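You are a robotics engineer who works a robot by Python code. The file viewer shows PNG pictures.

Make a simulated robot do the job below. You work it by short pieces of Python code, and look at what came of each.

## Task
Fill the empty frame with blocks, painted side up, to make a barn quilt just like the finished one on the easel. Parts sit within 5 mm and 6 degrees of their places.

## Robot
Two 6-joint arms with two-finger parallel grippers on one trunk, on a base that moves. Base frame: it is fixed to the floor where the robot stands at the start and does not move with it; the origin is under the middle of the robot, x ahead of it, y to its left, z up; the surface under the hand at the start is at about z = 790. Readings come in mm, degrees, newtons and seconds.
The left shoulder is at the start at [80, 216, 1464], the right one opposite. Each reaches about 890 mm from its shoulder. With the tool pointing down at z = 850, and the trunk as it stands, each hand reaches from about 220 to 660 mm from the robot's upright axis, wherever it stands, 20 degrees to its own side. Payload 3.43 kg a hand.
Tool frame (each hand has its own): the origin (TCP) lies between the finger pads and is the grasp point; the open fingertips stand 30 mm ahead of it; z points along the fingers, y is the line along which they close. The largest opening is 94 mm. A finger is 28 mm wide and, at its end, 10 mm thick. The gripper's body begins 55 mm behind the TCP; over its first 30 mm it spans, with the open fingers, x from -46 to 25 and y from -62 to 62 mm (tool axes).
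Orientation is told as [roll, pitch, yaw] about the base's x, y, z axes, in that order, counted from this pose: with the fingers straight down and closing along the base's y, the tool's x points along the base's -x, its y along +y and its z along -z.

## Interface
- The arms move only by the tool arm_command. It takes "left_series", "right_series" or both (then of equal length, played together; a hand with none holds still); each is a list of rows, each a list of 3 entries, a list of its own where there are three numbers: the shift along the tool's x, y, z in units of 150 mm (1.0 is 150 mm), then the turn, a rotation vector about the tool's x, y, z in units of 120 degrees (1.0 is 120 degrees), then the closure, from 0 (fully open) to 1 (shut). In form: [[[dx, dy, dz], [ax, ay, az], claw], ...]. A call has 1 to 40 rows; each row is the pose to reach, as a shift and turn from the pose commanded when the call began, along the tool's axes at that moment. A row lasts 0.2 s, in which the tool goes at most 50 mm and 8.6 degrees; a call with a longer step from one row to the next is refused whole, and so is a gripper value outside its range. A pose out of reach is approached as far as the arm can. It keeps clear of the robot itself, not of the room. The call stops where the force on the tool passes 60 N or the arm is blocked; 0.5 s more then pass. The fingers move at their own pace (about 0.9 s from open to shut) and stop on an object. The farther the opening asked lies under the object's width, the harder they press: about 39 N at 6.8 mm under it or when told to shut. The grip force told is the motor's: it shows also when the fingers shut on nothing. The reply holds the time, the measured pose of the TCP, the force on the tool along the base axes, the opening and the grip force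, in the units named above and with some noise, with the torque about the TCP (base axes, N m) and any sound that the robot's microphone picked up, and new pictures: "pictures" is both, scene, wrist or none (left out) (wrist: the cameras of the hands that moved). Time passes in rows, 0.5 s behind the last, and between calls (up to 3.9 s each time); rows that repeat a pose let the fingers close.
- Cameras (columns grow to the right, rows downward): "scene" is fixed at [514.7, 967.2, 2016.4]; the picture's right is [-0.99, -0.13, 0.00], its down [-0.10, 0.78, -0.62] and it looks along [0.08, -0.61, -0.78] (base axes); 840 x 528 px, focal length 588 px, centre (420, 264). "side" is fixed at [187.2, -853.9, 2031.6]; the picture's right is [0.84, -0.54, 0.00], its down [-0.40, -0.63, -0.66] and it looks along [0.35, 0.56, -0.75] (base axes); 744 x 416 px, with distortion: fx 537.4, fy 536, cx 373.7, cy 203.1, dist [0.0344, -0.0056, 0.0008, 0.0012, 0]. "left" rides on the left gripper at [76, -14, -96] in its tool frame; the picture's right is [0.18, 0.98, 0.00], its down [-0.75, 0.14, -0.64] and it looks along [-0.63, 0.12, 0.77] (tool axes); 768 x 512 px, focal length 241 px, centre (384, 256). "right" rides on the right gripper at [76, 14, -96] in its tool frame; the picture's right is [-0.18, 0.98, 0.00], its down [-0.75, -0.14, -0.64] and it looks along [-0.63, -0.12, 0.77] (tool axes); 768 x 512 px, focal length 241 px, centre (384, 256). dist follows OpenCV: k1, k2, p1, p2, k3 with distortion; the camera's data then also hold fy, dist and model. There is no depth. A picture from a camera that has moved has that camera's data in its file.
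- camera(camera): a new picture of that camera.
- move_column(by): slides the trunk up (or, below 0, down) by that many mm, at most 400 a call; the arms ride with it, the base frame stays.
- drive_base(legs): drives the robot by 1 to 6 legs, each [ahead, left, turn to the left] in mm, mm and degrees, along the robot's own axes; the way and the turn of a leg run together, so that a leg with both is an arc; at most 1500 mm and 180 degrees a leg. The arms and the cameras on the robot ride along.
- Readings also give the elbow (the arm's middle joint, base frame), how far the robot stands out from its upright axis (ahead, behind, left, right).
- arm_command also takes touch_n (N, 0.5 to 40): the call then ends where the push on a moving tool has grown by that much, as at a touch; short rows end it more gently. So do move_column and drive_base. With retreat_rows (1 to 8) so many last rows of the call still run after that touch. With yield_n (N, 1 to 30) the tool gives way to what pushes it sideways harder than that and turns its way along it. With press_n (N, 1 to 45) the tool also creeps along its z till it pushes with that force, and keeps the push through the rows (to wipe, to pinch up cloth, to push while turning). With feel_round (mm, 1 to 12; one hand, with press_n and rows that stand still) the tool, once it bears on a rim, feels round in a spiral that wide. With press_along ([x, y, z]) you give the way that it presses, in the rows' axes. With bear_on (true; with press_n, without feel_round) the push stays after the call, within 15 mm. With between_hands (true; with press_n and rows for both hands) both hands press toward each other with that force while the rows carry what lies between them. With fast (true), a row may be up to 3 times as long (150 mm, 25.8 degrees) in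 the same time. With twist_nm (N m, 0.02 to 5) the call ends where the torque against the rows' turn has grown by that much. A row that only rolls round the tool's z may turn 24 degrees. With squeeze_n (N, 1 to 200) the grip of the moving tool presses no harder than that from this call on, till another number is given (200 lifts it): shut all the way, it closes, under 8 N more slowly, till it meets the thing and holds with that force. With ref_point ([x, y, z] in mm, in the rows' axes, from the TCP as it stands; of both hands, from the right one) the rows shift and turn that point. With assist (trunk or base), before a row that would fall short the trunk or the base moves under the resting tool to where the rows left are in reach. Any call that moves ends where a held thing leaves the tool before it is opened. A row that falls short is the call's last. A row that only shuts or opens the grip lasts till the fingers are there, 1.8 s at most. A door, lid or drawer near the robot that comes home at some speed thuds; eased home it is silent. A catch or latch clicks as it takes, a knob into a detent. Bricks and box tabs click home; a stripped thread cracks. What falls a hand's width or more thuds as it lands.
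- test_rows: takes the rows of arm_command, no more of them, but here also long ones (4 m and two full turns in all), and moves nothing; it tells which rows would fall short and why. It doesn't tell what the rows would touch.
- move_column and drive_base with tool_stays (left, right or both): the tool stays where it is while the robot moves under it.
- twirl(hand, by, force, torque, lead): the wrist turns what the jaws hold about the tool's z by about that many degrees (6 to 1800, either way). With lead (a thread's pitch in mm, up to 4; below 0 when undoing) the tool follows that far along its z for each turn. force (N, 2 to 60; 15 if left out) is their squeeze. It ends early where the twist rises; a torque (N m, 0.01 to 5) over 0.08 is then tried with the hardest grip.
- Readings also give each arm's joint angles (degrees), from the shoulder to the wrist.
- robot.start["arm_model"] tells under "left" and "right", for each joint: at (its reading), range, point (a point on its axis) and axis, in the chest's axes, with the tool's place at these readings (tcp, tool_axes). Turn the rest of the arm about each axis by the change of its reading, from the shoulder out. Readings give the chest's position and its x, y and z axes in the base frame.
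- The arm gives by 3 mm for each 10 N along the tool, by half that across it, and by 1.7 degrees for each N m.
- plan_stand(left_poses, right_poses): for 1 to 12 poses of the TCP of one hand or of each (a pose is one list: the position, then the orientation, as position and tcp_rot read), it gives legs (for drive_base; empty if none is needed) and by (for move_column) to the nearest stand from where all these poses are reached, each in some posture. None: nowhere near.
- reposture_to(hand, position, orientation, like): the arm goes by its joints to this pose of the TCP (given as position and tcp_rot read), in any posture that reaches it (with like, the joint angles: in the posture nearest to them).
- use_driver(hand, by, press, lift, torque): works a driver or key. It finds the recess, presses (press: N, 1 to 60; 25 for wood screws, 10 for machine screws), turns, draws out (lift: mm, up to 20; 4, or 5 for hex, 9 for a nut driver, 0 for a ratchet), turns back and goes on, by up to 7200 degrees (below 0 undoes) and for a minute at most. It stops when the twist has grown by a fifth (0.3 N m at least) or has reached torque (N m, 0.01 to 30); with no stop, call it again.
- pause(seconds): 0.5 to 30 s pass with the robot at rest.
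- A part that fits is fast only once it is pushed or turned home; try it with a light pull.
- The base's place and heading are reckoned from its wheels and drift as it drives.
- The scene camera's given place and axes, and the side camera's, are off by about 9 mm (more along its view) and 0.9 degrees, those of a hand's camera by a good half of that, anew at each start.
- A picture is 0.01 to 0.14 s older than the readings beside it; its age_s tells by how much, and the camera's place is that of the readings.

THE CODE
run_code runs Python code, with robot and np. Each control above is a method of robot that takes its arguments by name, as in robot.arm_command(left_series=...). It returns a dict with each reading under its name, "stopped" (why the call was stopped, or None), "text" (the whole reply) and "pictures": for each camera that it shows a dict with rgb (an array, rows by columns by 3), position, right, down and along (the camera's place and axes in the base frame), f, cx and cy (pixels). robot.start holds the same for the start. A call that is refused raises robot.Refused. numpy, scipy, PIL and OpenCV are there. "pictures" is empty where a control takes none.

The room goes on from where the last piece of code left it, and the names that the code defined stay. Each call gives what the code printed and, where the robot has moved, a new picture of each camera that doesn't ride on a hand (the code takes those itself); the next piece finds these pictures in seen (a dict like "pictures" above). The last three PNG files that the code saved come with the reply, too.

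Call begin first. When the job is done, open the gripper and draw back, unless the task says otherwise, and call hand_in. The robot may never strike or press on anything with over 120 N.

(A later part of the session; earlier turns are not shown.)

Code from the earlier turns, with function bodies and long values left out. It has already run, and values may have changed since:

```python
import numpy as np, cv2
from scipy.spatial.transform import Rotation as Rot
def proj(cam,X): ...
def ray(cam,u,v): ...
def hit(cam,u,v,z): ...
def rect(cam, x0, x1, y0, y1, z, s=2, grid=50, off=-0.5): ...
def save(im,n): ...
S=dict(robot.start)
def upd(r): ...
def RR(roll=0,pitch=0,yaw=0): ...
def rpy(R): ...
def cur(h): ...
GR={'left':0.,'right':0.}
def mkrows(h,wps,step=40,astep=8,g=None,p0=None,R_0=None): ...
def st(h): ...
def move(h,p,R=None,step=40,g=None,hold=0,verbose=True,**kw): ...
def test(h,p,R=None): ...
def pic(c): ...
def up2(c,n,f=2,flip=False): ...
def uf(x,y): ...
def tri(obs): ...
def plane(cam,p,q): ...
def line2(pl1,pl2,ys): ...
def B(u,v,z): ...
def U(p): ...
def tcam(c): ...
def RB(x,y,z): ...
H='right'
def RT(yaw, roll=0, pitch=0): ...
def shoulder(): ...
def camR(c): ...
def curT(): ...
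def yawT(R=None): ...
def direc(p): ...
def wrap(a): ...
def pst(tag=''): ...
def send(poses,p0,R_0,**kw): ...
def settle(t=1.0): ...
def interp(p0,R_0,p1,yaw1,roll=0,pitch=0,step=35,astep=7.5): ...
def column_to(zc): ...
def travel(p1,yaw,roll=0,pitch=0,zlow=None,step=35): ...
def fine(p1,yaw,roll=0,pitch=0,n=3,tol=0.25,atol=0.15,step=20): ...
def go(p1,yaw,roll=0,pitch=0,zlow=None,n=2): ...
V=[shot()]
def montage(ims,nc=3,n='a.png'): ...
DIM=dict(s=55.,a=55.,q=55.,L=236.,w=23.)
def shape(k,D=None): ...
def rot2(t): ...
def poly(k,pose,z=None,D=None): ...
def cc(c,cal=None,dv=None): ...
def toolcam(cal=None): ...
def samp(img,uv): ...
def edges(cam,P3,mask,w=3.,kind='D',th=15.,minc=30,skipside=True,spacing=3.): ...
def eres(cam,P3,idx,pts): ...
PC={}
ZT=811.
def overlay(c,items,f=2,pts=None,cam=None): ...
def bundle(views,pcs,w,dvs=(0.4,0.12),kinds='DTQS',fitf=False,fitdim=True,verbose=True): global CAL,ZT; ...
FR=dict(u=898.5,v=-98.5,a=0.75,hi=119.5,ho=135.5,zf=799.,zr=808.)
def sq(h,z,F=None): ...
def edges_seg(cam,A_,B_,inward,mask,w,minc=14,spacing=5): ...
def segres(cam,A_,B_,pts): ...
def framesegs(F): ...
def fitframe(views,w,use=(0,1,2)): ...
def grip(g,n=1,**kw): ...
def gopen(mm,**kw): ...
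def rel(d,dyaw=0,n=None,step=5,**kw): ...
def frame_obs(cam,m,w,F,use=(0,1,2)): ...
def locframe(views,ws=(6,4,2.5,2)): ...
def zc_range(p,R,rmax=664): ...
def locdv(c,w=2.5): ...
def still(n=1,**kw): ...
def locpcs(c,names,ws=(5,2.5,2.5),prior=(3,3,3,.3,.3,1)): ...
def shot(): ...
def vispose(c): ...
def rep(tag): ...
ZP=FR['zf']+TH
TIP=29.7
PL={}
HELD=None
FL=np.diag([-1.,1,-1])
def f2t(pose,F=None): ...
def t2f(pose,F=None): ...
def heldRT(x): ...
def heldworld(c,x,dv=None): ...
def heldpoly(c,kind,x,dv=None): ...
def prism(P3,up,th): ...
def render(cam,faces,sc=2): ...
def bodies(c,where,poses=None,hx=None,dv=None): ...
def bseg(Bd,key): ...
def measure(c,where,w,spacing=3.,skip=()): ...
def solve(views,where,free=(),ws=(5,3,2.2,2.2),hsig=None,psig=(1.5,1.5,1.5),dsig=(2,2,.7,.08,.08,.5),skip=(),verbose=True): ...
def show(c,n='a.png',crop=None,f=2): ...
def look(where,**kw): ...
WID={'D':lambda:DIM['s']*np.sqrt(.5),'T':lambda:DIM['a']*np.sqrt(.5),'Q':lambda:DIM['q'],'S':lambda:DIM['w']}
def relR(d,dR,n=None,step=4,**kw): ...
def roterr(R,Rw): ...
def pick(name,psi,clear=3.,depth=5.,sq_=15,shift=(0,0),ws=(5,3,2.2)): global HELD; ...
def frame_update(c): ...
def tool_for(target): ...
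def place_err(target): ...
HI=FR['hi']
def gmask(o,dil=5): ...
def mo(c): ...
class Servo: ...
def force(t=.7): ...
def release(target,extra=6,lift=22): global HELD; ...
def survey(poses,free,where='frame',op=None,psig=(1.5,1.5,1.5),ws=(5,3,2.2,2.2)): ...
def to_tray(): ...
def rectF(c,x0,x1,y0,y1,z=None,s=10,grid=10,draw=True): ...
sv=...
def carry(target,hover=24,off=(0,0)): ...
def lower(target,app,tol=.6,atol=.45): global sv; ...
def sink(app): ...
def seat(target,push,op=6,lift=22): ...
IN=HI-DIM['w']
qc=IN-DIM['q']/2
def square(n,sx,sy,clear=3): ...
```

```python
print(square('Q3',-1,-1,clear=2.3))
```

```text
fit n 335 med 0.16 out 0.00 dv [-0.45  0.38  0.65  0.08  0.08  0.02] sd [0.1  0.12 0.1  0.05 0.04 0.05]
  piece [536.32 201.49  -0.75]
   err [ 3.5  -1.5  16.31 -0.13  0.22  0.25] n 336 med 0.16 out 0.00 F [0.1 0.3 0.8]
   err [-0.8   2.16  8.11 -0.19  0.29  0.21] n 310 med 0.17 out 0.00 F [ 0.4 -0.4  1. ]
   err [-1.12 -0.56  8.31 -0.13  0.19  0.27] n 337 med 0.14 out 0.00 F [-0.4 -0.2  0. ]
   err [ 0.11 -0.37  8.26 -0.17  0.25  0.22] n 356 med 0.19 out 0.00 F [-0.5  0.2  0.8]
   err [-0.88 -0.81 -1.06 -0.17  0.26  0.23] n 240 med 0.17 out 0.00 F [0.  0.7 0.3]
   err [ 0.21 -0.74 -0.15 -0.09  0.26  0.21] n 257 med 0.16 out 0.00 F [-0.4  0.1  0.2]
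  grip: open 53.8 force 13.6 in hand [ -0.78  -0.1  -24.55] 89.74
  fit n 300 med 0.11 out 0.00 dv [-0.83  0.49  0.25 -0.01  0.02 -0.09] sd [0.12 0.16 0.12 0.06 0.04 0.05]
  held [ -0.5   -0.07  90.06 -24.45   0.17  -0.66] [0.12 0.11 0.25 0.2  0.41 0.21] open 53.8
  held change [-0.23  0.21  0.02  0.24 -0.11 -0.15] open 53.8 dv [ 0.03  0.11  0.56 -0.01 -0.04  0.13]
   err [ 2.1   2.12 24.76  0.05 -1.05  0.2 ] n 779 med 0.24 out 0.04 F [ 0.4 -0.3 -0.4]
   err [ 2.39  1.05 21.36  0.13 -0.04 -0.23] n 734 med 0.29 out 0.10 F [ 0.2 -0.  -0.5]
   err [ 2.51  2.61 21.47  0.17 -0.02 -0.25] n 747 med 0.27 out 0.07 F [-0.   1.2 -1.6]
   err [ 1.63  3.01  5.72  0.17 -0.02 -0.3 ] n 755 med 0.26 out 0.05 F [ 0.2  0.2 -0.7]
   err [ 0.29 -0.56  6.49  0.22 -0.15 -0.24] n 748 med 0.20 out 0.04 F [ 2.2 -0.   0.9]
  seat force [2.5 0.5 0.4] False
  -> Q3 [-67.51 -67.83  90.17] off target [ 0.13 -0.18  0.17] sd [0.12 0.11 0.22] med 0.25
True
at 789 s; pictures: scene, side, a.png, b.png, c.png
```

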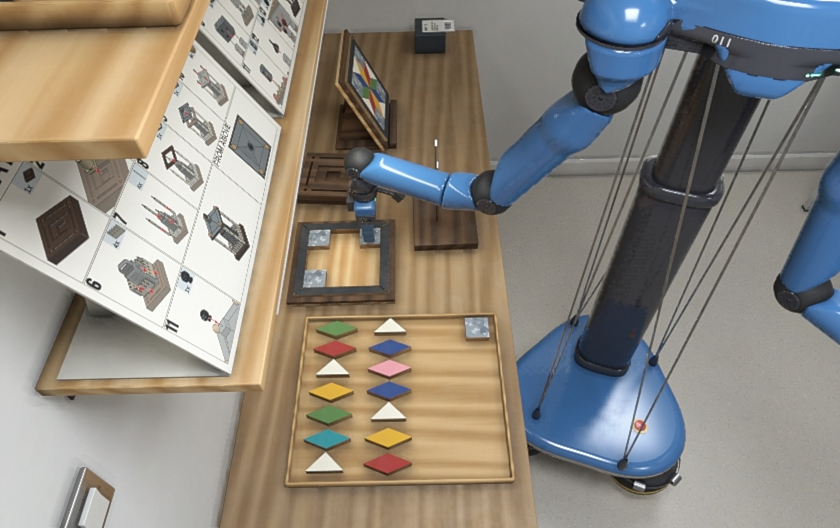

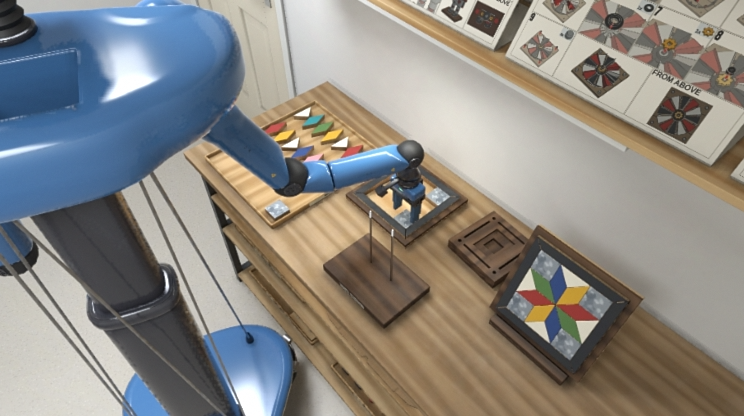

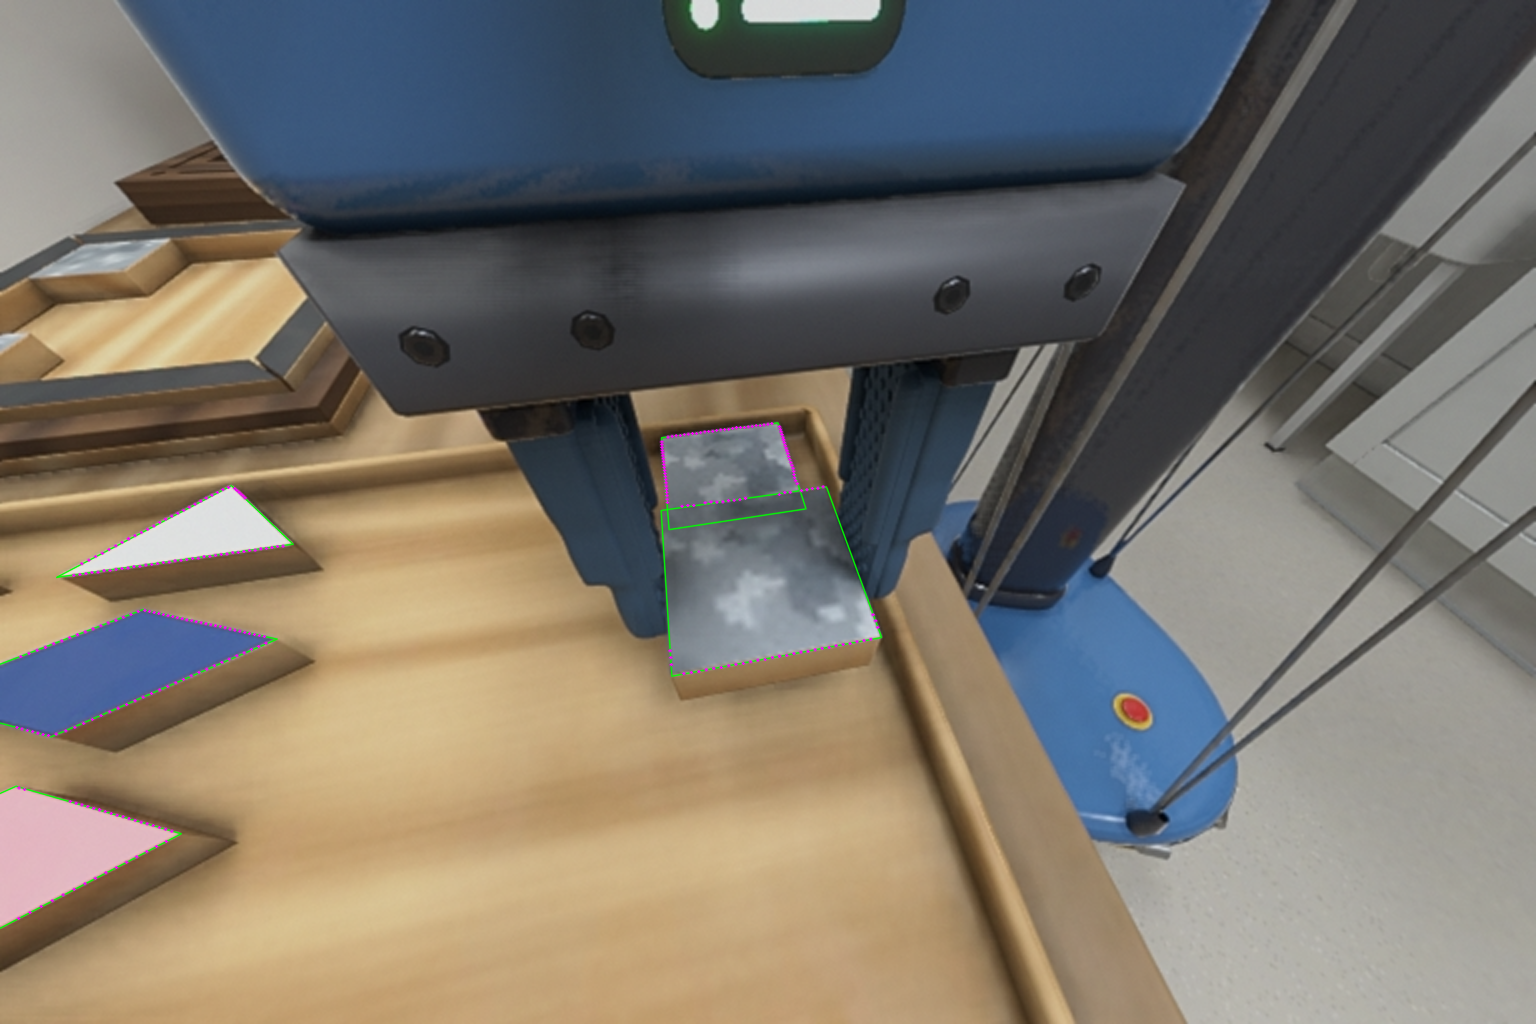

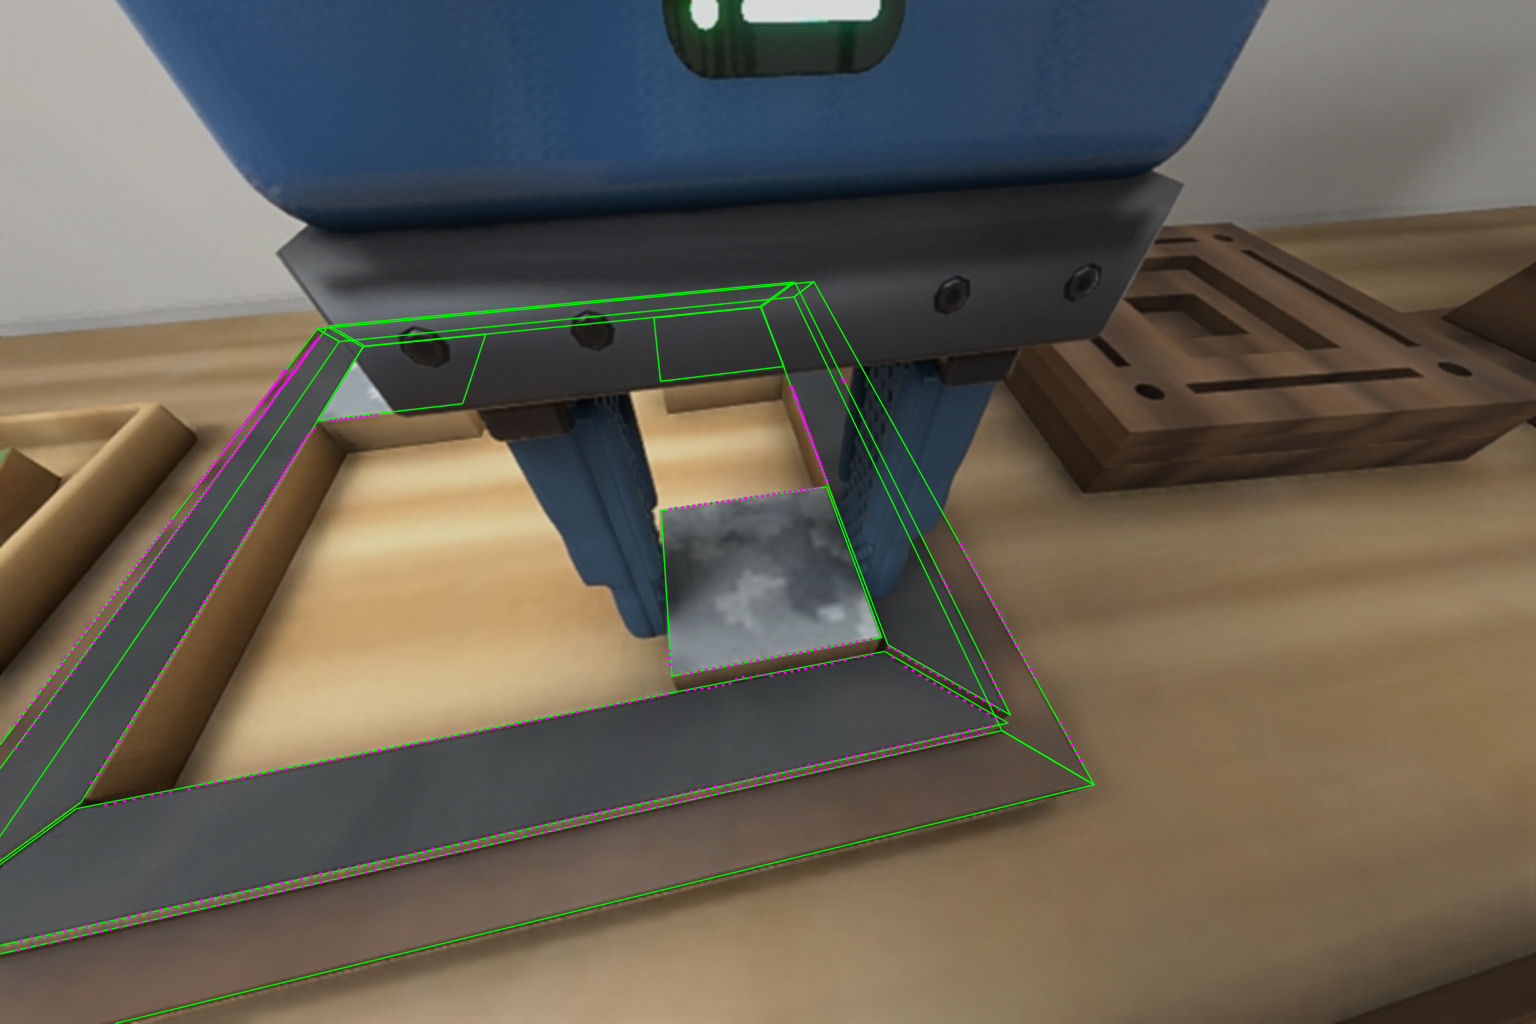

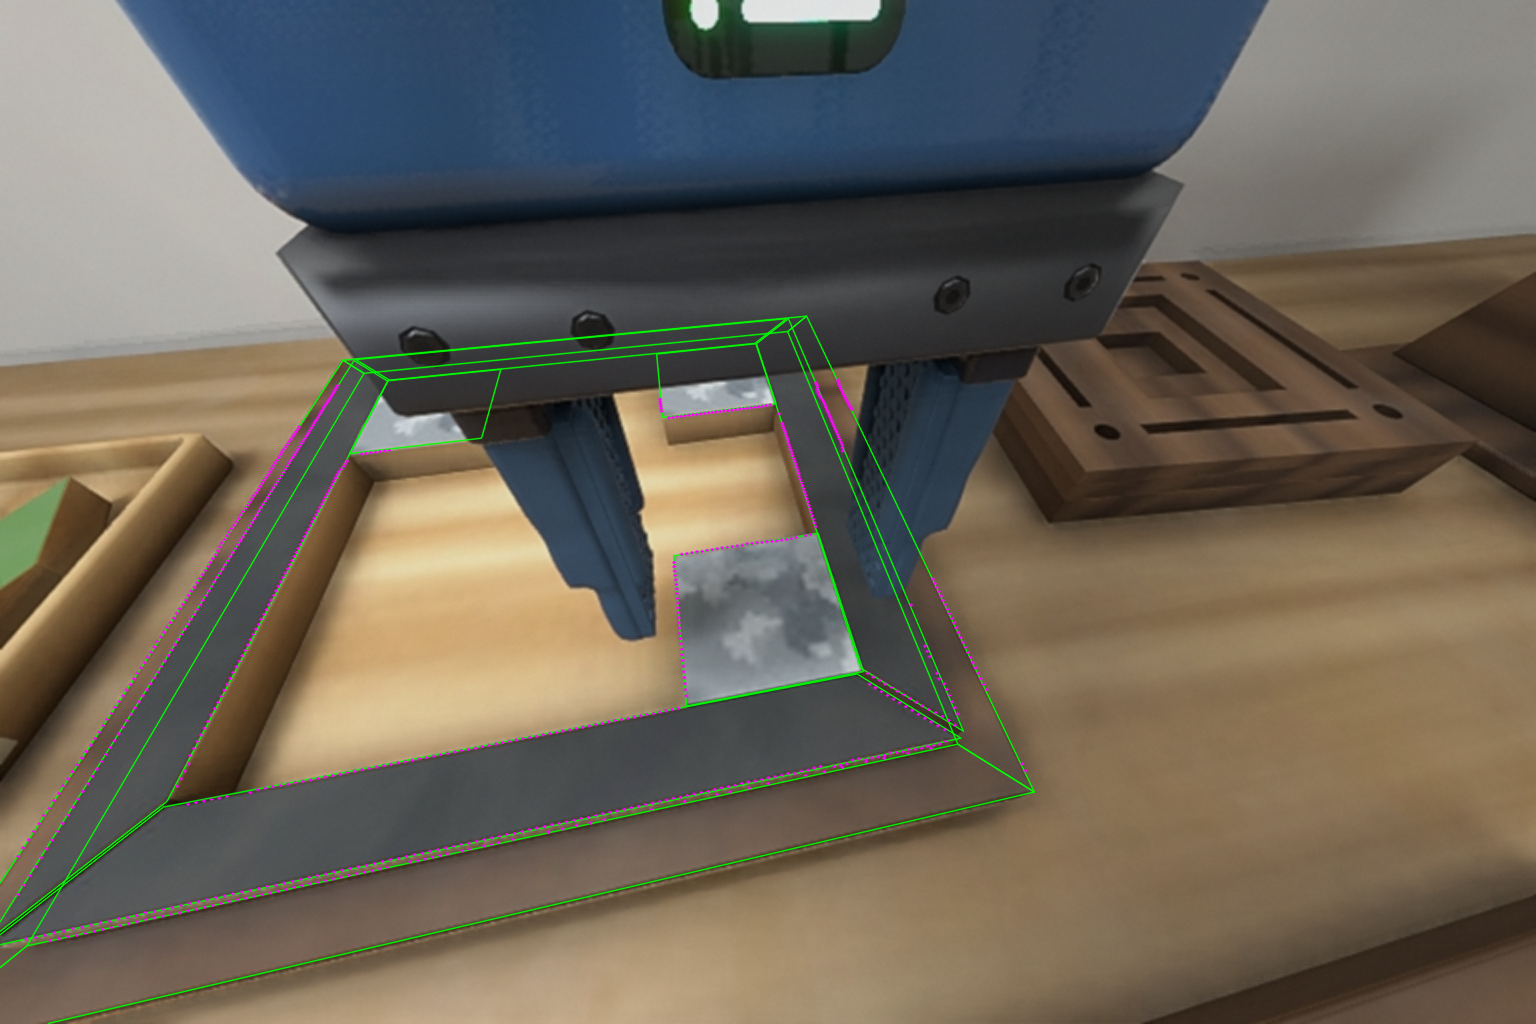

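```python
IMS={}
def show(c,n='a.png',crop=None,f=1):
    Bd=bodies(c,c['where']); im=overlay(c,[b[0] for b in Bd.values()],f,None)
    if n: IMS[n]=im
    return im
def out(keys=('a.png','c.png')):
    ims=[IMS[k] for k in keys if k in IMS]
    if ims: montage(ims,2,'m.png')
    IMS.clear()
print(square('Q4',-1,1,clear=2.3)); out()
```

```text
fit n 339 med 0.09 out 0.00 dv [ 0.5  -0.22 -0.33  0.04 -0.05  0.03] sd [0.09 0.08 0.12 0.06 0.03 0.03]
  piece [535.66 131.37  -0.65]
   err [ 72.16 -18.36  42.11   0.4    0.16  12.87] n 338 med 0.08 out 0.00 F [-0.3 -0.6  0.3]
   err [ 72.18 -18.34  42.11   0.4    0.16  12.86] n 336 med 0.08 out 0.00 F [ 0.6 -0.5 -0.4]
   err [ 72.19 -18.35  42.1    0.41   0.16  12.86] n 337 med 0.08 out 0.00 F [-0.6  0.5  0.7]
   err [ 72.19 -18.36  42.1    0.41   0.16  12.86] n 338 med 0.08 out 0.00 F [0.6 0.  0.4]
Traceback (most recent call last):
  File "code39", line 43, in pick
    r=s.to((0,0,0),touch_n=3,step=2); s.meas()
  File "code41", line 27, in to
    r=relR(d[:3],d[3:],**kw); settle(.5); return r
  File "code39", line 10, in relR
    return send([(p0+d*i/n,Rot.from_rotvec(np.radians(dR)*i/n).as_matrix()@R_0) for i in range(1,n+1)],p0,R_0,**kw)
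  File "code21", line 38, in send
    r=upd(robot.arm_command(right_series=rows,**kw))
          ~~~~~~~~~~~~~~~~~^^^^^^^^^^^^^^^^^^^^^^^^
Refused: the rows must be a list of 1 to 40 entries
at 798 s; pictures: scene, side
```

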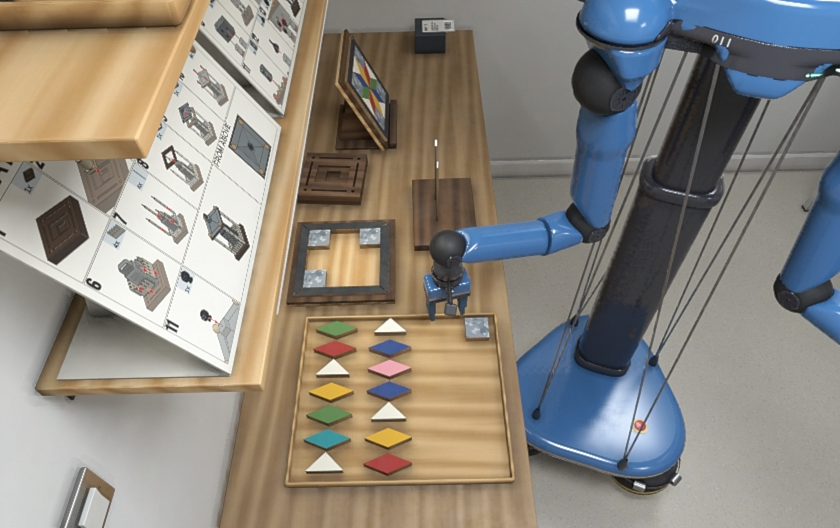

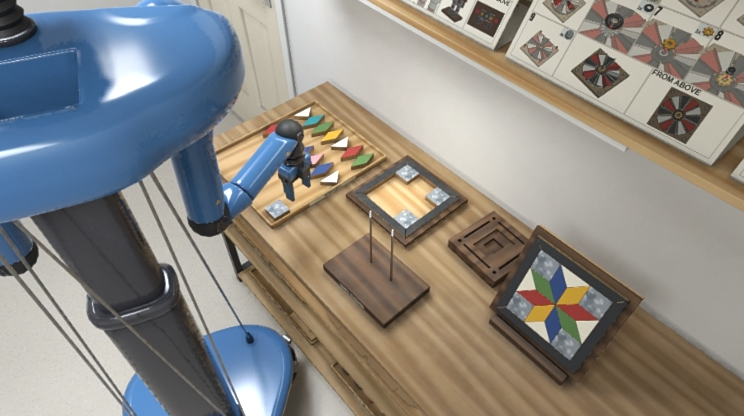

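```python
pst(); print(S['right_elbow'],U(S['right_elbow']))
print(robot.test_rows(right_series=[[[0,0,0],[0,0,0],GR[H]]])['text'])
def testT(p,yaw,roll=0,pitch=0):
    p0,R_0=curT(); poses=interp(p0,R_0,np.array(p,float),yaw,roll,pitch)
    rows=[[list(map(float,R_0.T@(q-p0)/150)),list(map(float,np.degrees(Rot.from_matrix(R_0.T@Q).as_rotvec())/120)),float(GR[H])] for q,Q in poses]
    return robot.test_rows(right_series=rows)['text']
print(testT([535.7,131.3,880],-90.7)); print(testT([620,130,890],-78)); print(testT([535.7,131.3,880],0))
```

```text
p [608.  113.3 880.1] rpy [ -0.1   0.4 -77.8] F [0.6 0.  0.4] open 60.5 gf 0.1 zc 1417.8 q [53.1, -13.0, 0.0, 114.9, 0.4, -102.0, 94.3] stop None
[293.8, 71.1, 1055.9] [ 301.19658453   25.57865253 1055.9       ]
every row is in reach
right hand would fall short: row 1, 2, 3, 4, 5 (row 1: the arm would meet the robot's body; short by 8.0 mm and 1.0 degrees; no clear posture reaches the last pose from here; it does with the base 0.0 mm ahead and 100.0 to the left; it does with the tool turned by [-12.0, 9.0, 0.0] degrees about the base axes; with assist the robot looks for a place from which the rows are in reach)
every row is in reach
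right hand would fall short: row 2, 3, 4, 5, 6, 7, 8, 9, 10, 11, 12, 13 (row 2: the arm would meet the robot's body; short by 7.0 mm and 7.0 degrees; no clear posture reaches the last pose from here; it does with the base 0.0 mm ahead and 100.0 to the left; it does with the tool turned by [-12.0, 9.0, 0.0] degrees about the base axes; with assist the robot looks for a place from which the rows are in reach)
at 798 s; pictures: scene, side
```

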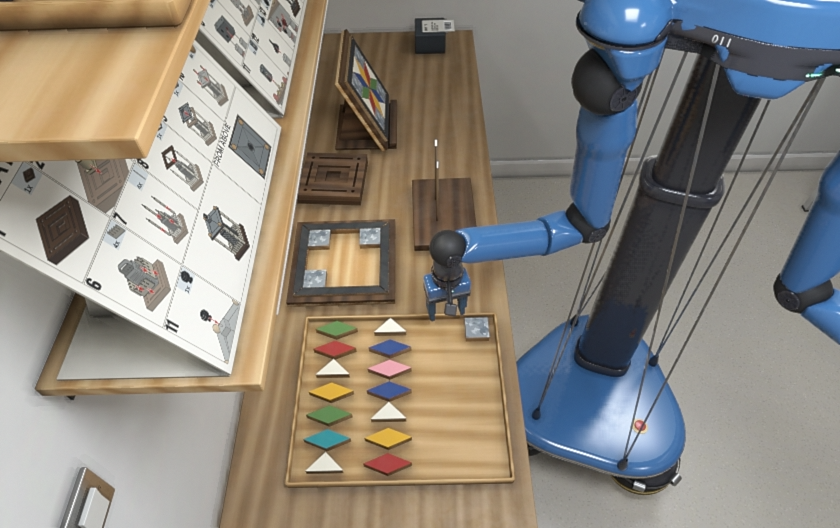

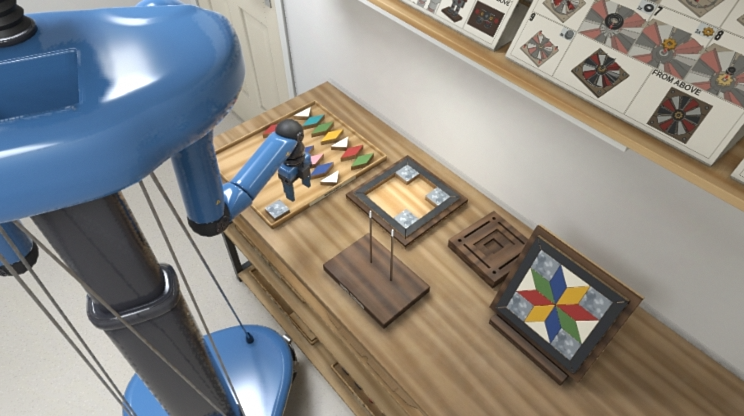

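```python
def send(poses,p0,R_0,**kw):
    rows=[[list(map(float,R_0.T@(q-p0)/150)),list(map(float,np.degrees(Rot.from_matrix(R_0.T@Q).as_rotvec())/120)),float(GR[H])] for q,Q in poses]
    r=upd(robot.arm_command(right_series=rows,**kw))
    if r['stopped'] and 'touch_n' not in kw: print('STOPPED',r['text'])
    elif not r['stopped'] and np.linalg.norm(curT()[0]-poses[-1][0])>10: print(r['text'][-600:]); raise RuntimeError('fell short')
    return r
go([620,180,890],-90.7,0,-22); pst()
p=PC['Q4'][1]; R1=RR(0,-22,-90.7); tip=np.array([p[0],p[1],ZT-6.]); tcp=tip-R1[:,2]*TIP
print(tcp,testT(tcp+[0,0,25],-90.7,0,-22)); print(testT(tcp,-90.7,0,-22))
```

```text
p [621.4 179.1 889. ] rpy [  0.2 -22.  -91. ] F [-0.6  0.1  0.2] open 60.5 gf 0.1 zc 1417.8 q [30.7, -0.4, 0.0, 101.7, -18.5, -114.5, 124.1] stop None
[535.79281229 142.49007392 835.25342153] every row is in reach
every row is in reach
at 804 s; pictures: scene, side
```

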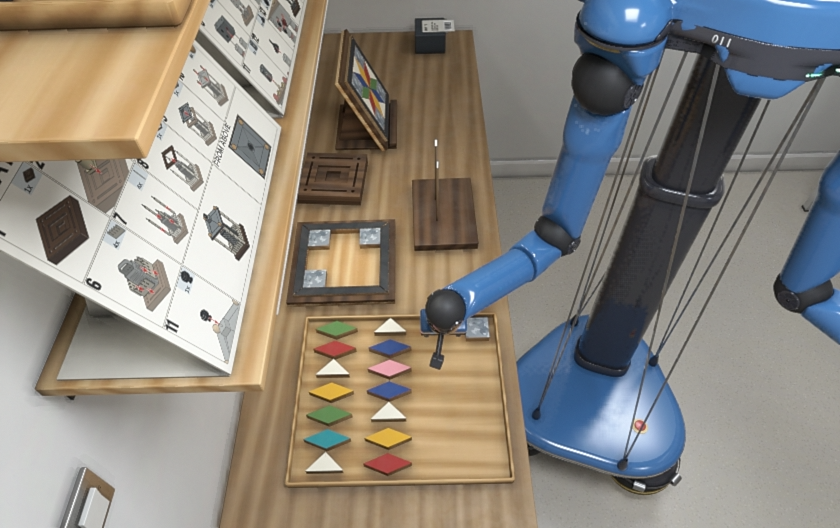

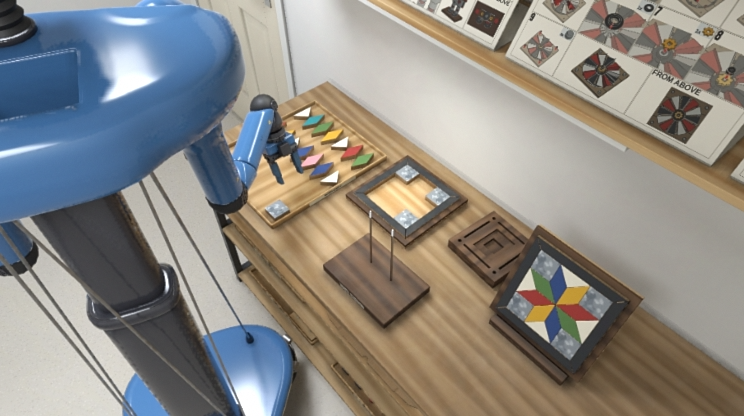

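```python
gopen(DIM['q']+5.2)
fine(tcp+[0,0,35],-90.7,0,-22,n=1); fine(tcp+[0,0,22],-90.7,0,-22,n=1); pst()
def err(c):
    q,R=vispose(c); return np.r_[q-tcp,roterr(R,R1)]
s=Servo('tray',err,ws=(5,3,2.2)); s.run((0,0,15),tol=.6,atol=.5,n=3)
r=s.to((0,0,0),touch_n=3,step=2); s.meas(); print(r['stopped']); show(s.c)
if not r['stopped']:
    grip(1,squeeze_n=15); settle(.5); pst('gripped')
    relR([0,0,9],[0,0,0]); relR([70,45,0],[0,0,0],step=12); settle(.5); pst()
    r=relR([0,0,-11],[0,0,0],step=1,touch_n=2.5); pst('down')
    gopen(66); relR([0,0,25],[0,0,0],step=6); settle(.5)
    PC['Q4'][1]=PC['Q4'][1]+[70,45,0]
    c=look('tray',free=['Q4'],psig=(4,4,3),ws=(8,5,3,2.2)); print(PC['Q4'][1]); show(c,'c.png')
out()
```

```text
p [536.5 143.  857.5] rpy [  0.1 -22.1 -90.6] F [ 0.3 -0.   0.2] open 60.5 gf 0.0 zc 1417.8 q [25.3, -14.5, 0.0, 109.3, -16.5, -109.8, 131.1] stop None
   err [ 0.08  0.13 21.97  0.15 -0.14  0.26] n 159 med 0.14 out 0.01 F [ 0.3 -0.   0.2]
   err [-0.44  0.28 14.73  0.24 -0.2   0.31] n 154 med 0.14 out 0.02 F [-0.1  0.  -0.9]
   err [ 0.03  0.6   0.85  0.18 -0.22  0.34] n 107 med 0.19 out 0.04 F [-0.1  0.   0.4]
None
gripped p [535.5 143.5 836.4] rpy [  0.1 -22.1 -90.6] F [ 0.2 -0.3  0.9] open 53.4 gf 13.7 zc 1417.8 q [25.1, -14.1, 0.0, 105.3, -16.2, -106.3, 132.4] stop None
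 p [604.7 189.3 845.2] rpy [  0.1 -22.1 -90.6] F [-0.2 -0.3 -0.8] open 53.4 gf 14.1 zc 1417.8 q [27.7, -1.6, 0.0, 94.9, -17.0, -107.6, 129.2] stop None
down p [606.2 189.2 835.9] rpy [  0.1 -22.1 -90.6] F [-0.4 -0.5  0.9] open 53.4 gf 13.5 zc 1417.8 q [27.8, -1.2, 0.0, 92.8, -16.9, -106.0, 129.6] stop stopped in row 11 (right hand): the force on the tool changed by as much as was asked; the commanded pose now lies on the row's line, as far along as the tool got
  fit n 387 med 0.11 out 0.01 dv [-0.39  0.17  0.76  0.   -0.07  0.03] sd [0.12 0.1  0.11 0.05 0.04 0.04]
[605.79800942 177.33974917  -0.75625708]
at 823 s; pictures: scene, side, m.png
```

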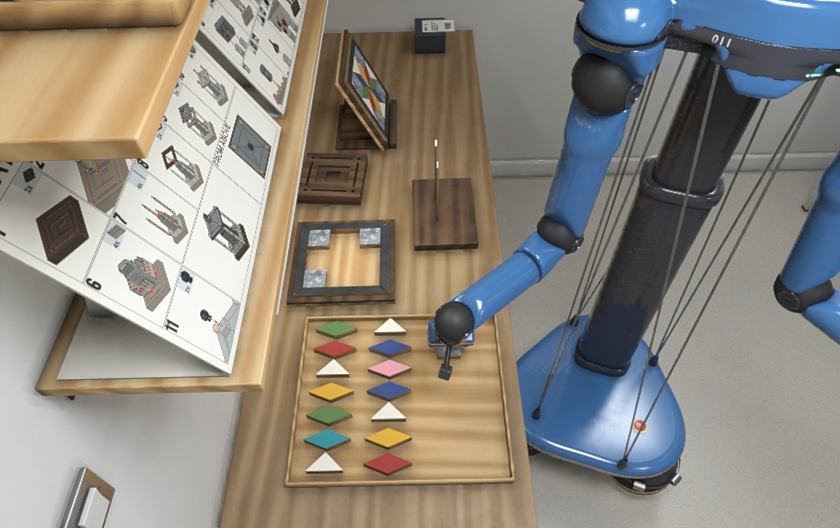

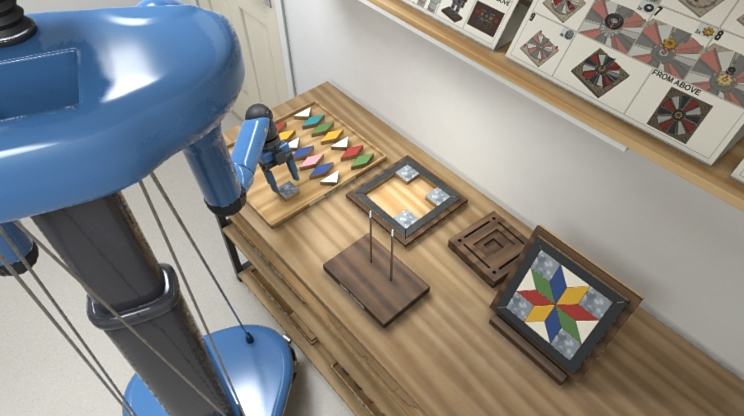

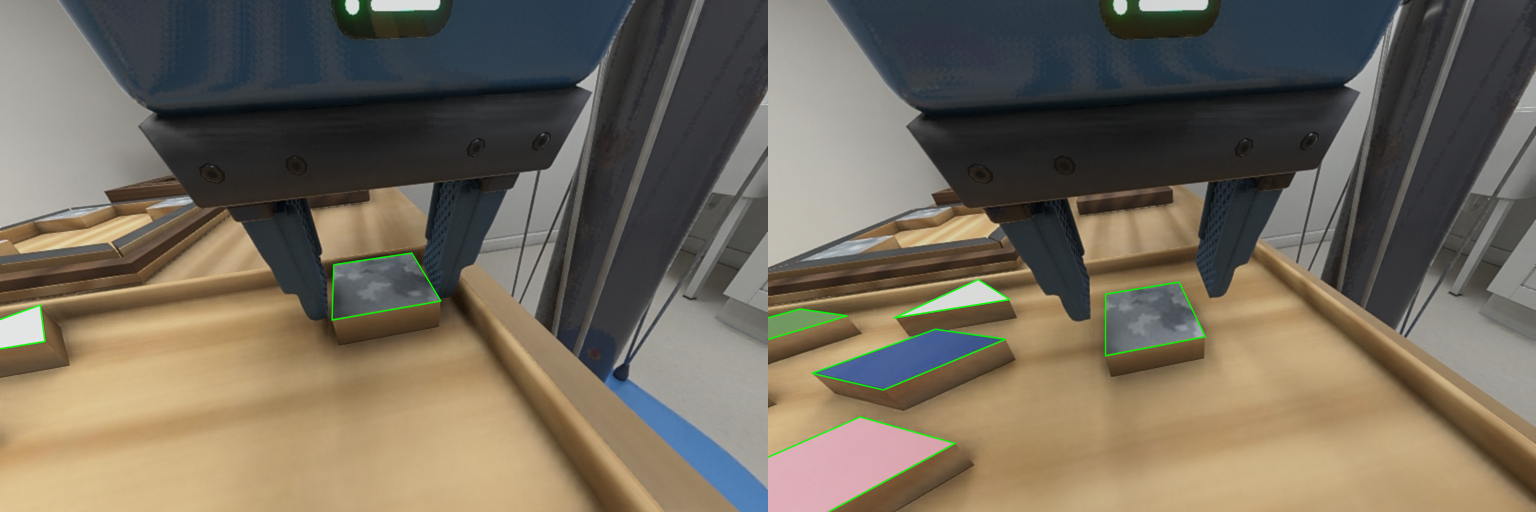

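```python
if pick('Q4',-90.75,clear=3):
    tg=np.array([-qc,qc,90.])
    if lower(tg,(2.2,-2.2)): seat(tg,(-.9,.9))
out()
```

```text
fit n 358 med 0.09 out 0.00 dv [-0.6  -0.83  0.14  0.08  0.03  0.04] sd [0.08 0.07 0.12 0.06 0.04 0.03]
  piece [605.73 177.08  -0.66]
   err [-0.12  0.78 14.05 -0.04  0.14  0.25] n 358 med 0.09 out 0.00 F [-0.3 -0.9  0.1]
   err [-0.55 -0.25  8.92 -0.04  0.15  0.23] n 352 med 0.08 out 0.00 F [-0.4 -0.1 -0.1]
   err [-0.56 -0.26  8.91 -0.05  0.15  0.23] n 355 med 0.09 out 0.00 F [0.6 0.5 0. ]
   err [-0.52 -0.14  8.66 -0.04  0.15  0.23] n 358 med 0.08 out 0.00 F [-0.1  0.3  0. ]
   err [ 0.41 -0.78 -0.08 -0.06  0.16  0.23] n 317 med 0.08 out 0.00 F [ 1.  -1.1  0.5]
  grip: open 53.5 force 13.9 in hand [ -0.8   -0.35 -24.62] 89.86
  fit n 330 med 0.07 out 0.00 dv [-1.35  0.18 -0.13  0.07 -0.08  0.04] sd [0.08 0.11 0.17 0.05 0.06 0.04]
  held [ -0.68   0.02  90.17 -24.82   0.08  -0.4 ] [0.12 0.11 0.25 0.2  0.39 0.2 ] open 53.5
  held change [-0.17  0.26  0.02  0.12 -0.05 -0.14] open 53.5 dv [-0.26 -0.39  0.16  0.21 -0.09  0.05]
   err [ 2.78 -3.51 25.1   0.14 -0.42 -0.1 ] n 587 med 0.14 out 0.02 F [-0.1 -0.1 -1.2]
   err [ 3.24 -1.66 21.55  0.1  -0.42 -0.11] n 561 med 0.15 out 0.03 F [ 1.1 -0.7 -0.6]
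   err [ 3.18 -1.68 21.52  0.1  -0.41 -0.12] n 558 med 0.14 out 0.03 F [ 0.2  0.1 -0.5]
   err [ 3.2  -1.69 21.53  0.1  -0.41 -0.11] n 559 med 0.14 out 0.02 F [-0.7  0.3 -0.8]
   err [ 3.2  -1.67 21.53  0.1  -0.42 -0.13] n 566 med 0.15 out 0.04 F [ 1.1 -0.3 -1. ]
   err [ 3.28 -2.66 21.24  0.12 -0.43 -0.12] n 582 med 0.14 out 0.04 F [-0.3 -0.1 -0.2]
   err [ 2.56 -2.49  6.19  0.17 -0.25 -0.15] n 528 med 0.16 out 0.08 F [-0.8 -0.4 -1.1]
   err [ 0.01 -0.37  5.93  0.03 -0.39 -0.01] n 563 med 0.14 out 0.05 F [ 1.1 -2.6 -0.4]
  seat force [ 2.5 -3.1 -0.3] False
  -> Q4 [-67.76  67.31  90.06] off target [-0.11 -0.33  0.06] sd [0.11 0.09 0.22] med 0.12
at 859 s; pictures: scene, side, m.png
```

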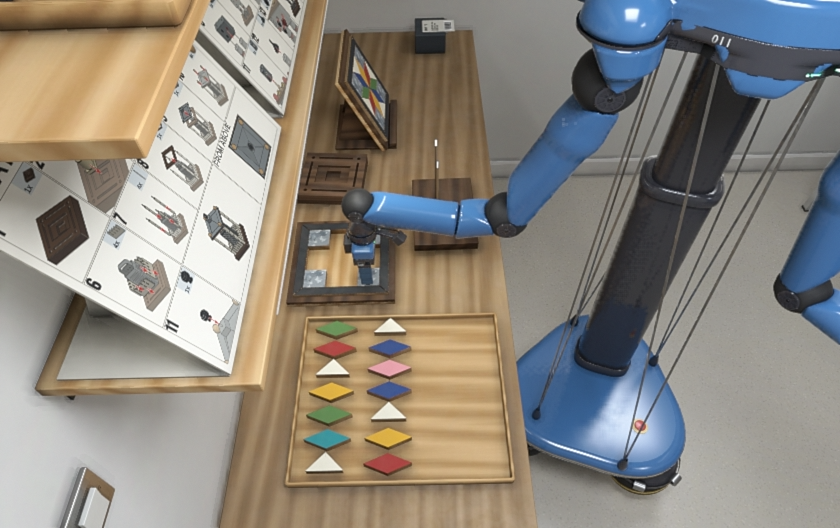

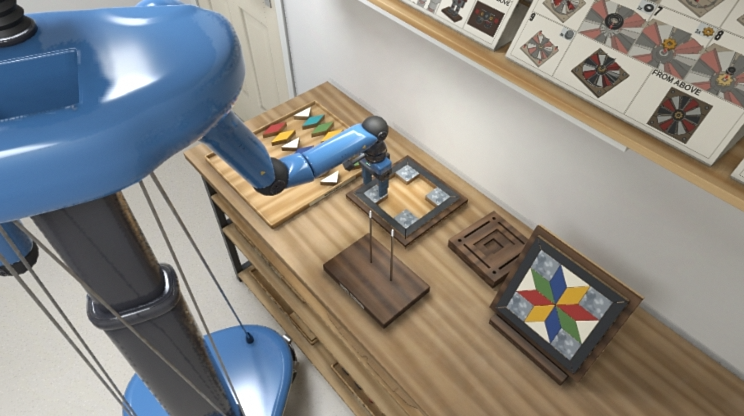

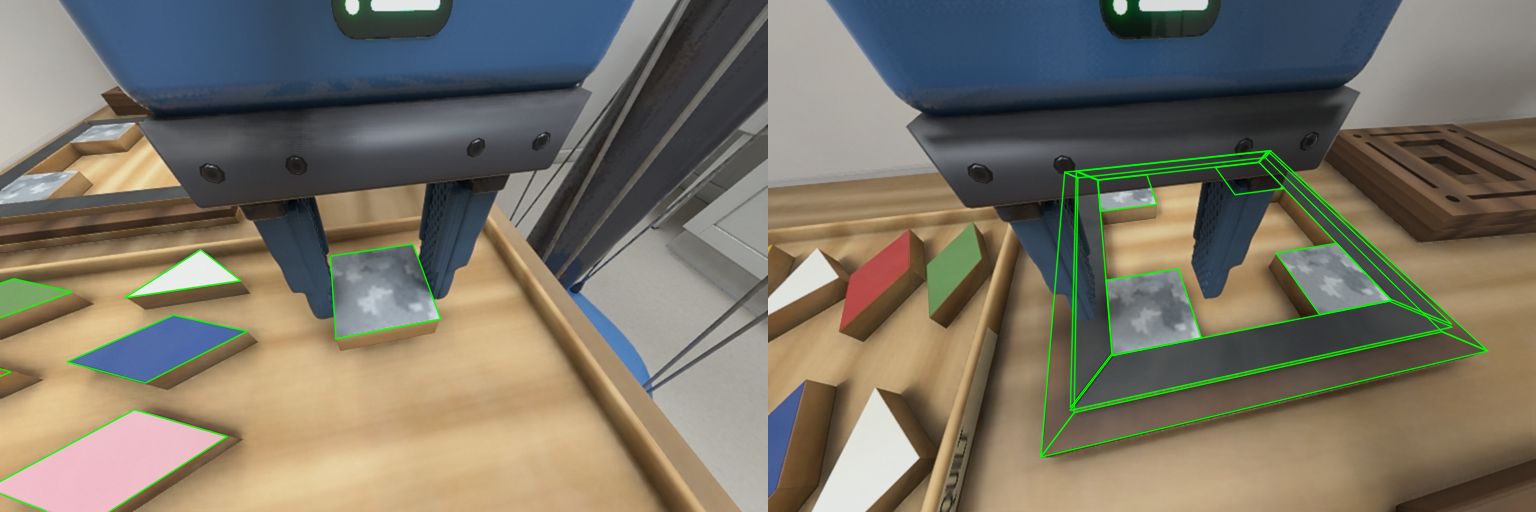

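```python
def pick(name,psi,clear=3.,depth=5.,sq_=15,shift=(0,0),wd=None,ws=(5,3,2.2),tol=.5):
    global HELD
    k,p=PC[name]; wd=wd or WID[k](); zg=ZT-depth+TIP; shift=np.array(shift,float)
    travel([p[0]+shift[0],p[1]+shift[1],880],psi,zlow=zg); gopen(wd+2*clear); fine([p[0]+shift[0],p[1]+shift[1],zg+depth+10],psi,n=1); settle(.5)
    c=look('tray',free=[name],psig=(1,1,1),verbose=False); p=PC[name][1].copy(); print('  piece',np.round(p,2),'open',S['right_opening'])
    tgt=np.r_[p[:2]+shift,zg]
    def err(c):
        q,R=vispose(c); return np.r_[q-tgt,roterr(R,RR(0,0,psi))]
    s=Servo('tray',err,ws=ws)
    for att in range(3):
        s.run((0,0,depth+3),tol=tol,atol=.5,n=3,ztol=1.2)
        r=s.to((0,0,0),touch_n=3,step=2); s.meas()
        if s.e[2]<2: break
        print('  blocked',r['stopped']); s.b=s.b[:-1]; relR([0,0,4],[0,0,0]); settle(.5); s.b=[]; s.meas()
    else: show(s.c); return False
    if r['stopped']: s.b=s.b[-1:]
    if abs(s.e[2])>.8: s.to((0,0,0),touch_n=4); s.meas()
    q,R=vispose(s.c); G=R@FL; t=G.T@(np.r_[p[:2],ZT]-q); th=wrap(p[2]-rpy(R)[2])
    grip(1,squeeze_n=sq_); settle(.5); print('  grip: open',S['right_opening'],'force',S['right_gripper_force'],'in hand',np.round(t,2),round(th,2))
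    assert abs(S['right_opening']-wd)<4.5,'bad grip'
    th0=np.round(th/22.5)*22.5
    HELD=dict(name=name,kind=k,wd=wd,x=np.array([t[0],0,th0,t[2],0,0.])); PC.pop(name)
    relR([0,0,30],[0,0,0],step=6); settle(.5)
    c=look('tray',hsig=(1,.5,1,.4,1,1),verbose=False); print('  held',np.round(HELD['x'],2),np.round(c['info']['sdh'],2),'open',S['right_opening'],'med %.2f out %.2f'%(c['info']['med'],c['info']['out'])); show(c)
    return True
def release(target,extra=6,lift=22):
    global HELD
    k=HELD['kind']; n=HELD['name']
    gopen(HELD['wd']+extra); settle(.5); PL[n]=[k,np.array(target,float)]; HELD=None
    relR([0,0,lift],[0,0,0],step=5); settle(.5)
hT=DIM['a']*np.sqrt(.5); tc_=IN-hT/2; print(hT,tc_)
travel([800,60,890],20)
print(pick('T3',89.4,clear=3.5,depth=5.5,sq_=10,shift=(0,hT/2-3),wd=2*hT))
c=shot(); save(cv2.resize(c['rgb'][::-1,::-1][190:400,250:520],None,fx=4,fy=4,interpolation=cv2.INTER_CUBIC),'b.png'); out()
```

```text
38.3830196874297 75.72417348529468
  piece [743.59 333.02 -90.69] open 83.1
   err [ 2.09  0.82 16.16  0.1   0.09 -0.37] n 633 med 0.12 out 0.00 F [-0.3  0.6  0.9]
   err [ 0.67  0.04  9.16  0.13  0.09 -0.37] n 613 med 0.13 out 0.00 F [-0.2 -0.6  0.4]
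   err [ 0.64  0.02  9.1   0.13  0.09 -0.37] n 609 med 0.13 out 0.00 F [-0.3 -0.6  0. ]
   err [ 0.66  0.04  9.12  0.12  0.1  -0.37] n 612 med 0.13 out 0.00 F [0.2 0.9 0.3]
   err [ 0.36 -0.58  0.28  0.11  0.07 -0.38] n 577 med 0.11 out 0.00 F [ 0.4 -0.3 -0.6]
  grip: open 75.0 force 9.9 in hand [-15.66   0.06 -24.45] -179.71
  held [ -14.85    0.17 -179.55  -24.35    0.14   -0.35] [0.15 0.07 0.23 0.33 0.47 0.47] open 75.0 med 0.11 out 0.00
True
at 875 s; pictures: scene, side, b.png, m.png
```

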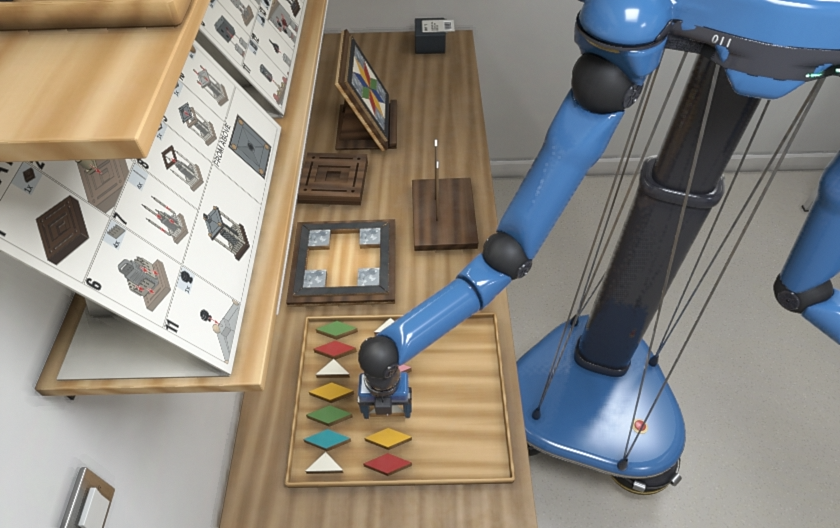

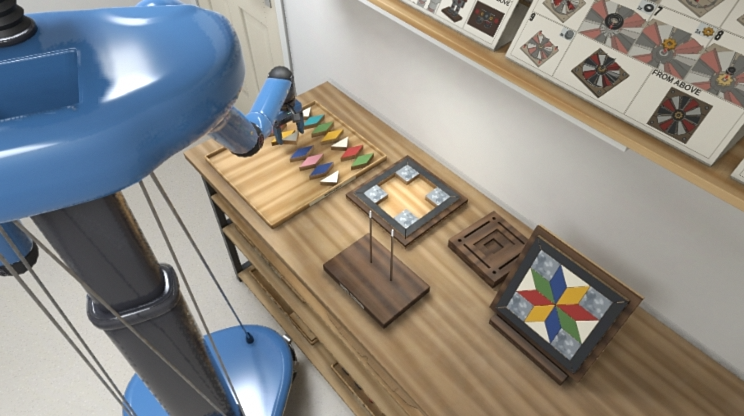

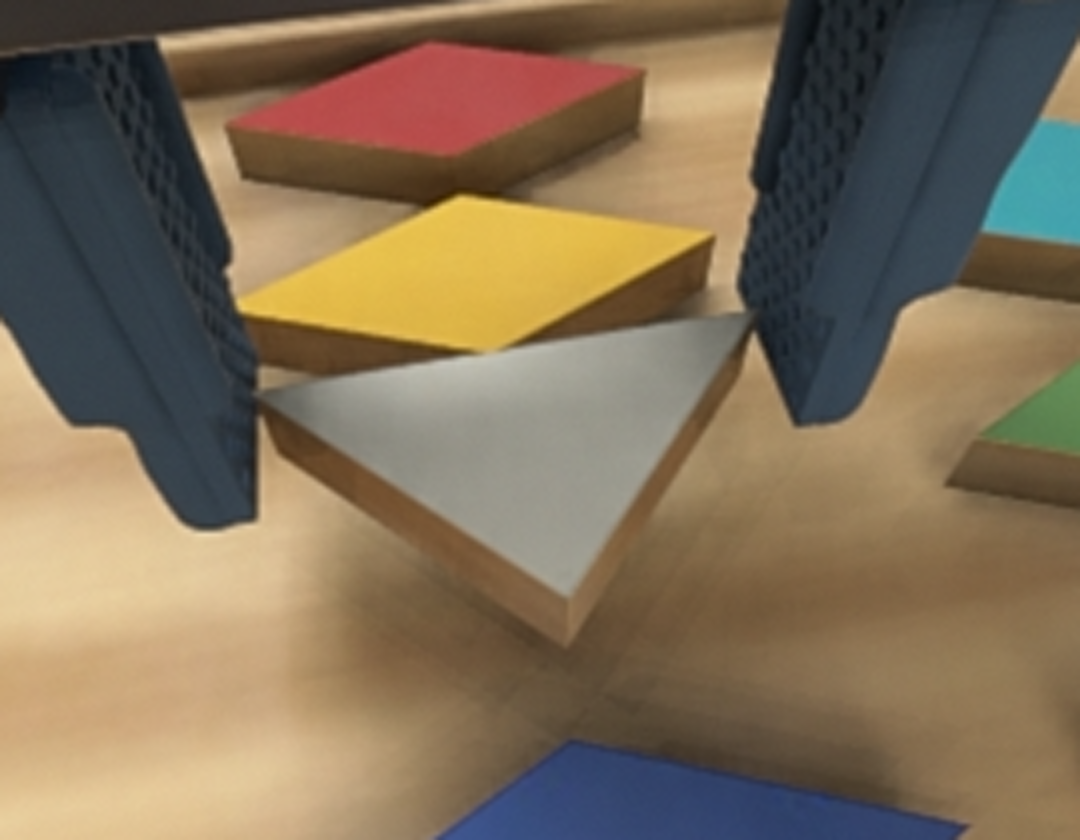

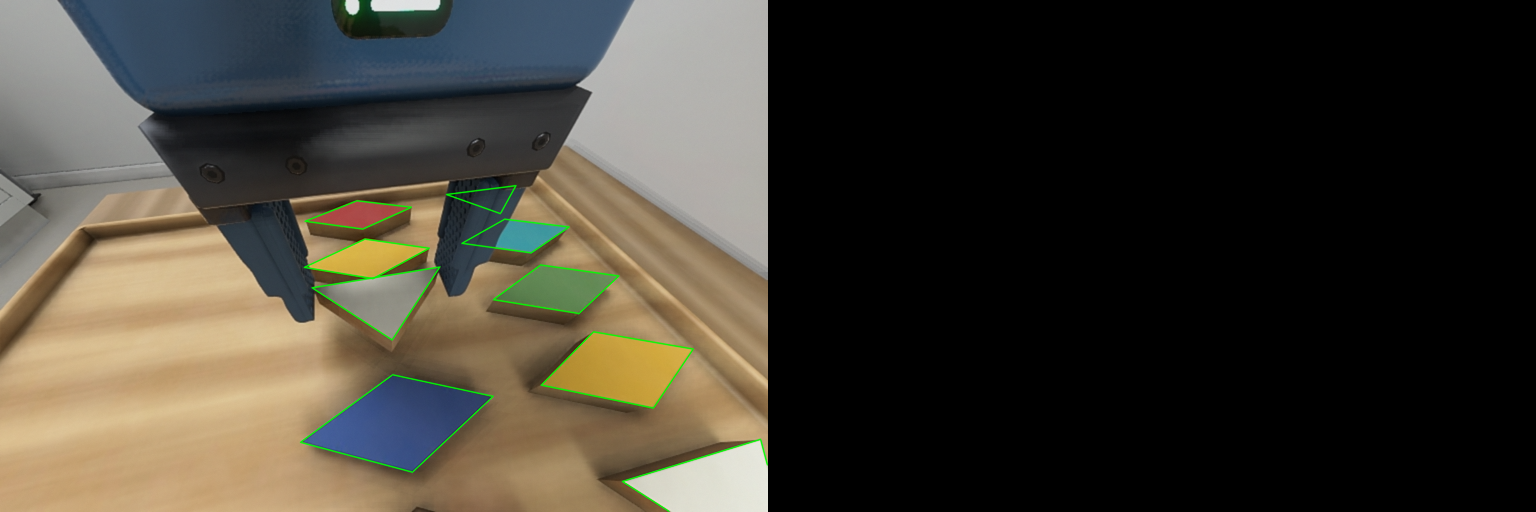

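```python
tg=np.array([tc_,0,180.])
if lower(tg,(-2.2,0)): seat(tg,(.6,0))
out(('b.png','c.png'))
```

```text
held change [-0.18 -0.07 -0.01  0.19 -0.1  -0.35] open 75.0 dv [-0.39 -0.59  1.76 -0.   -0.16  0.11]
   err [-0.56 -0.08 26.28 -0.1  -0.34 -0.08] n 623 med 0.14 out 0.03 F [-0.7  0.1  0.2]
   err [-0.9   0.08 20.9  -0.11 -0.32 -0.08] n 614 med 0.13 out 0.03 F [-0.1  0.5 -0.3]
   err [-0.92  0.08 20.83 -0.11 -0.32 -0.08] n 623 med 0.13 out 0.03 F [-0.1  0.   0.5]
   err [-1.83  0.14 20.41 -0.11 -0.31 -0.08] n 626 med 0.13 out 0.03 F [-0.2  0.  -0.5]
   err [-0.35  0.51  6.26 -0.13 -0.32 -0.09] n 590 med 0.14 out 0.03 F [ 0.4  0.  -0.5]
   err [ 0.65  0.56  6.38 -0.14 -0.29 -0.07] n 580 med 0.14 out 0.03 F [-0.9 -0.2 -0.1]
  seat force [ 0.7  0.3 -1.2] False
  -> T3 [ 75.49   0.62 180.16] off target [-0.24  0.62  0.16] sd [0.07 0.09 0.19] med 0.13
at 897 s; pictures: scene, side, m.png
```

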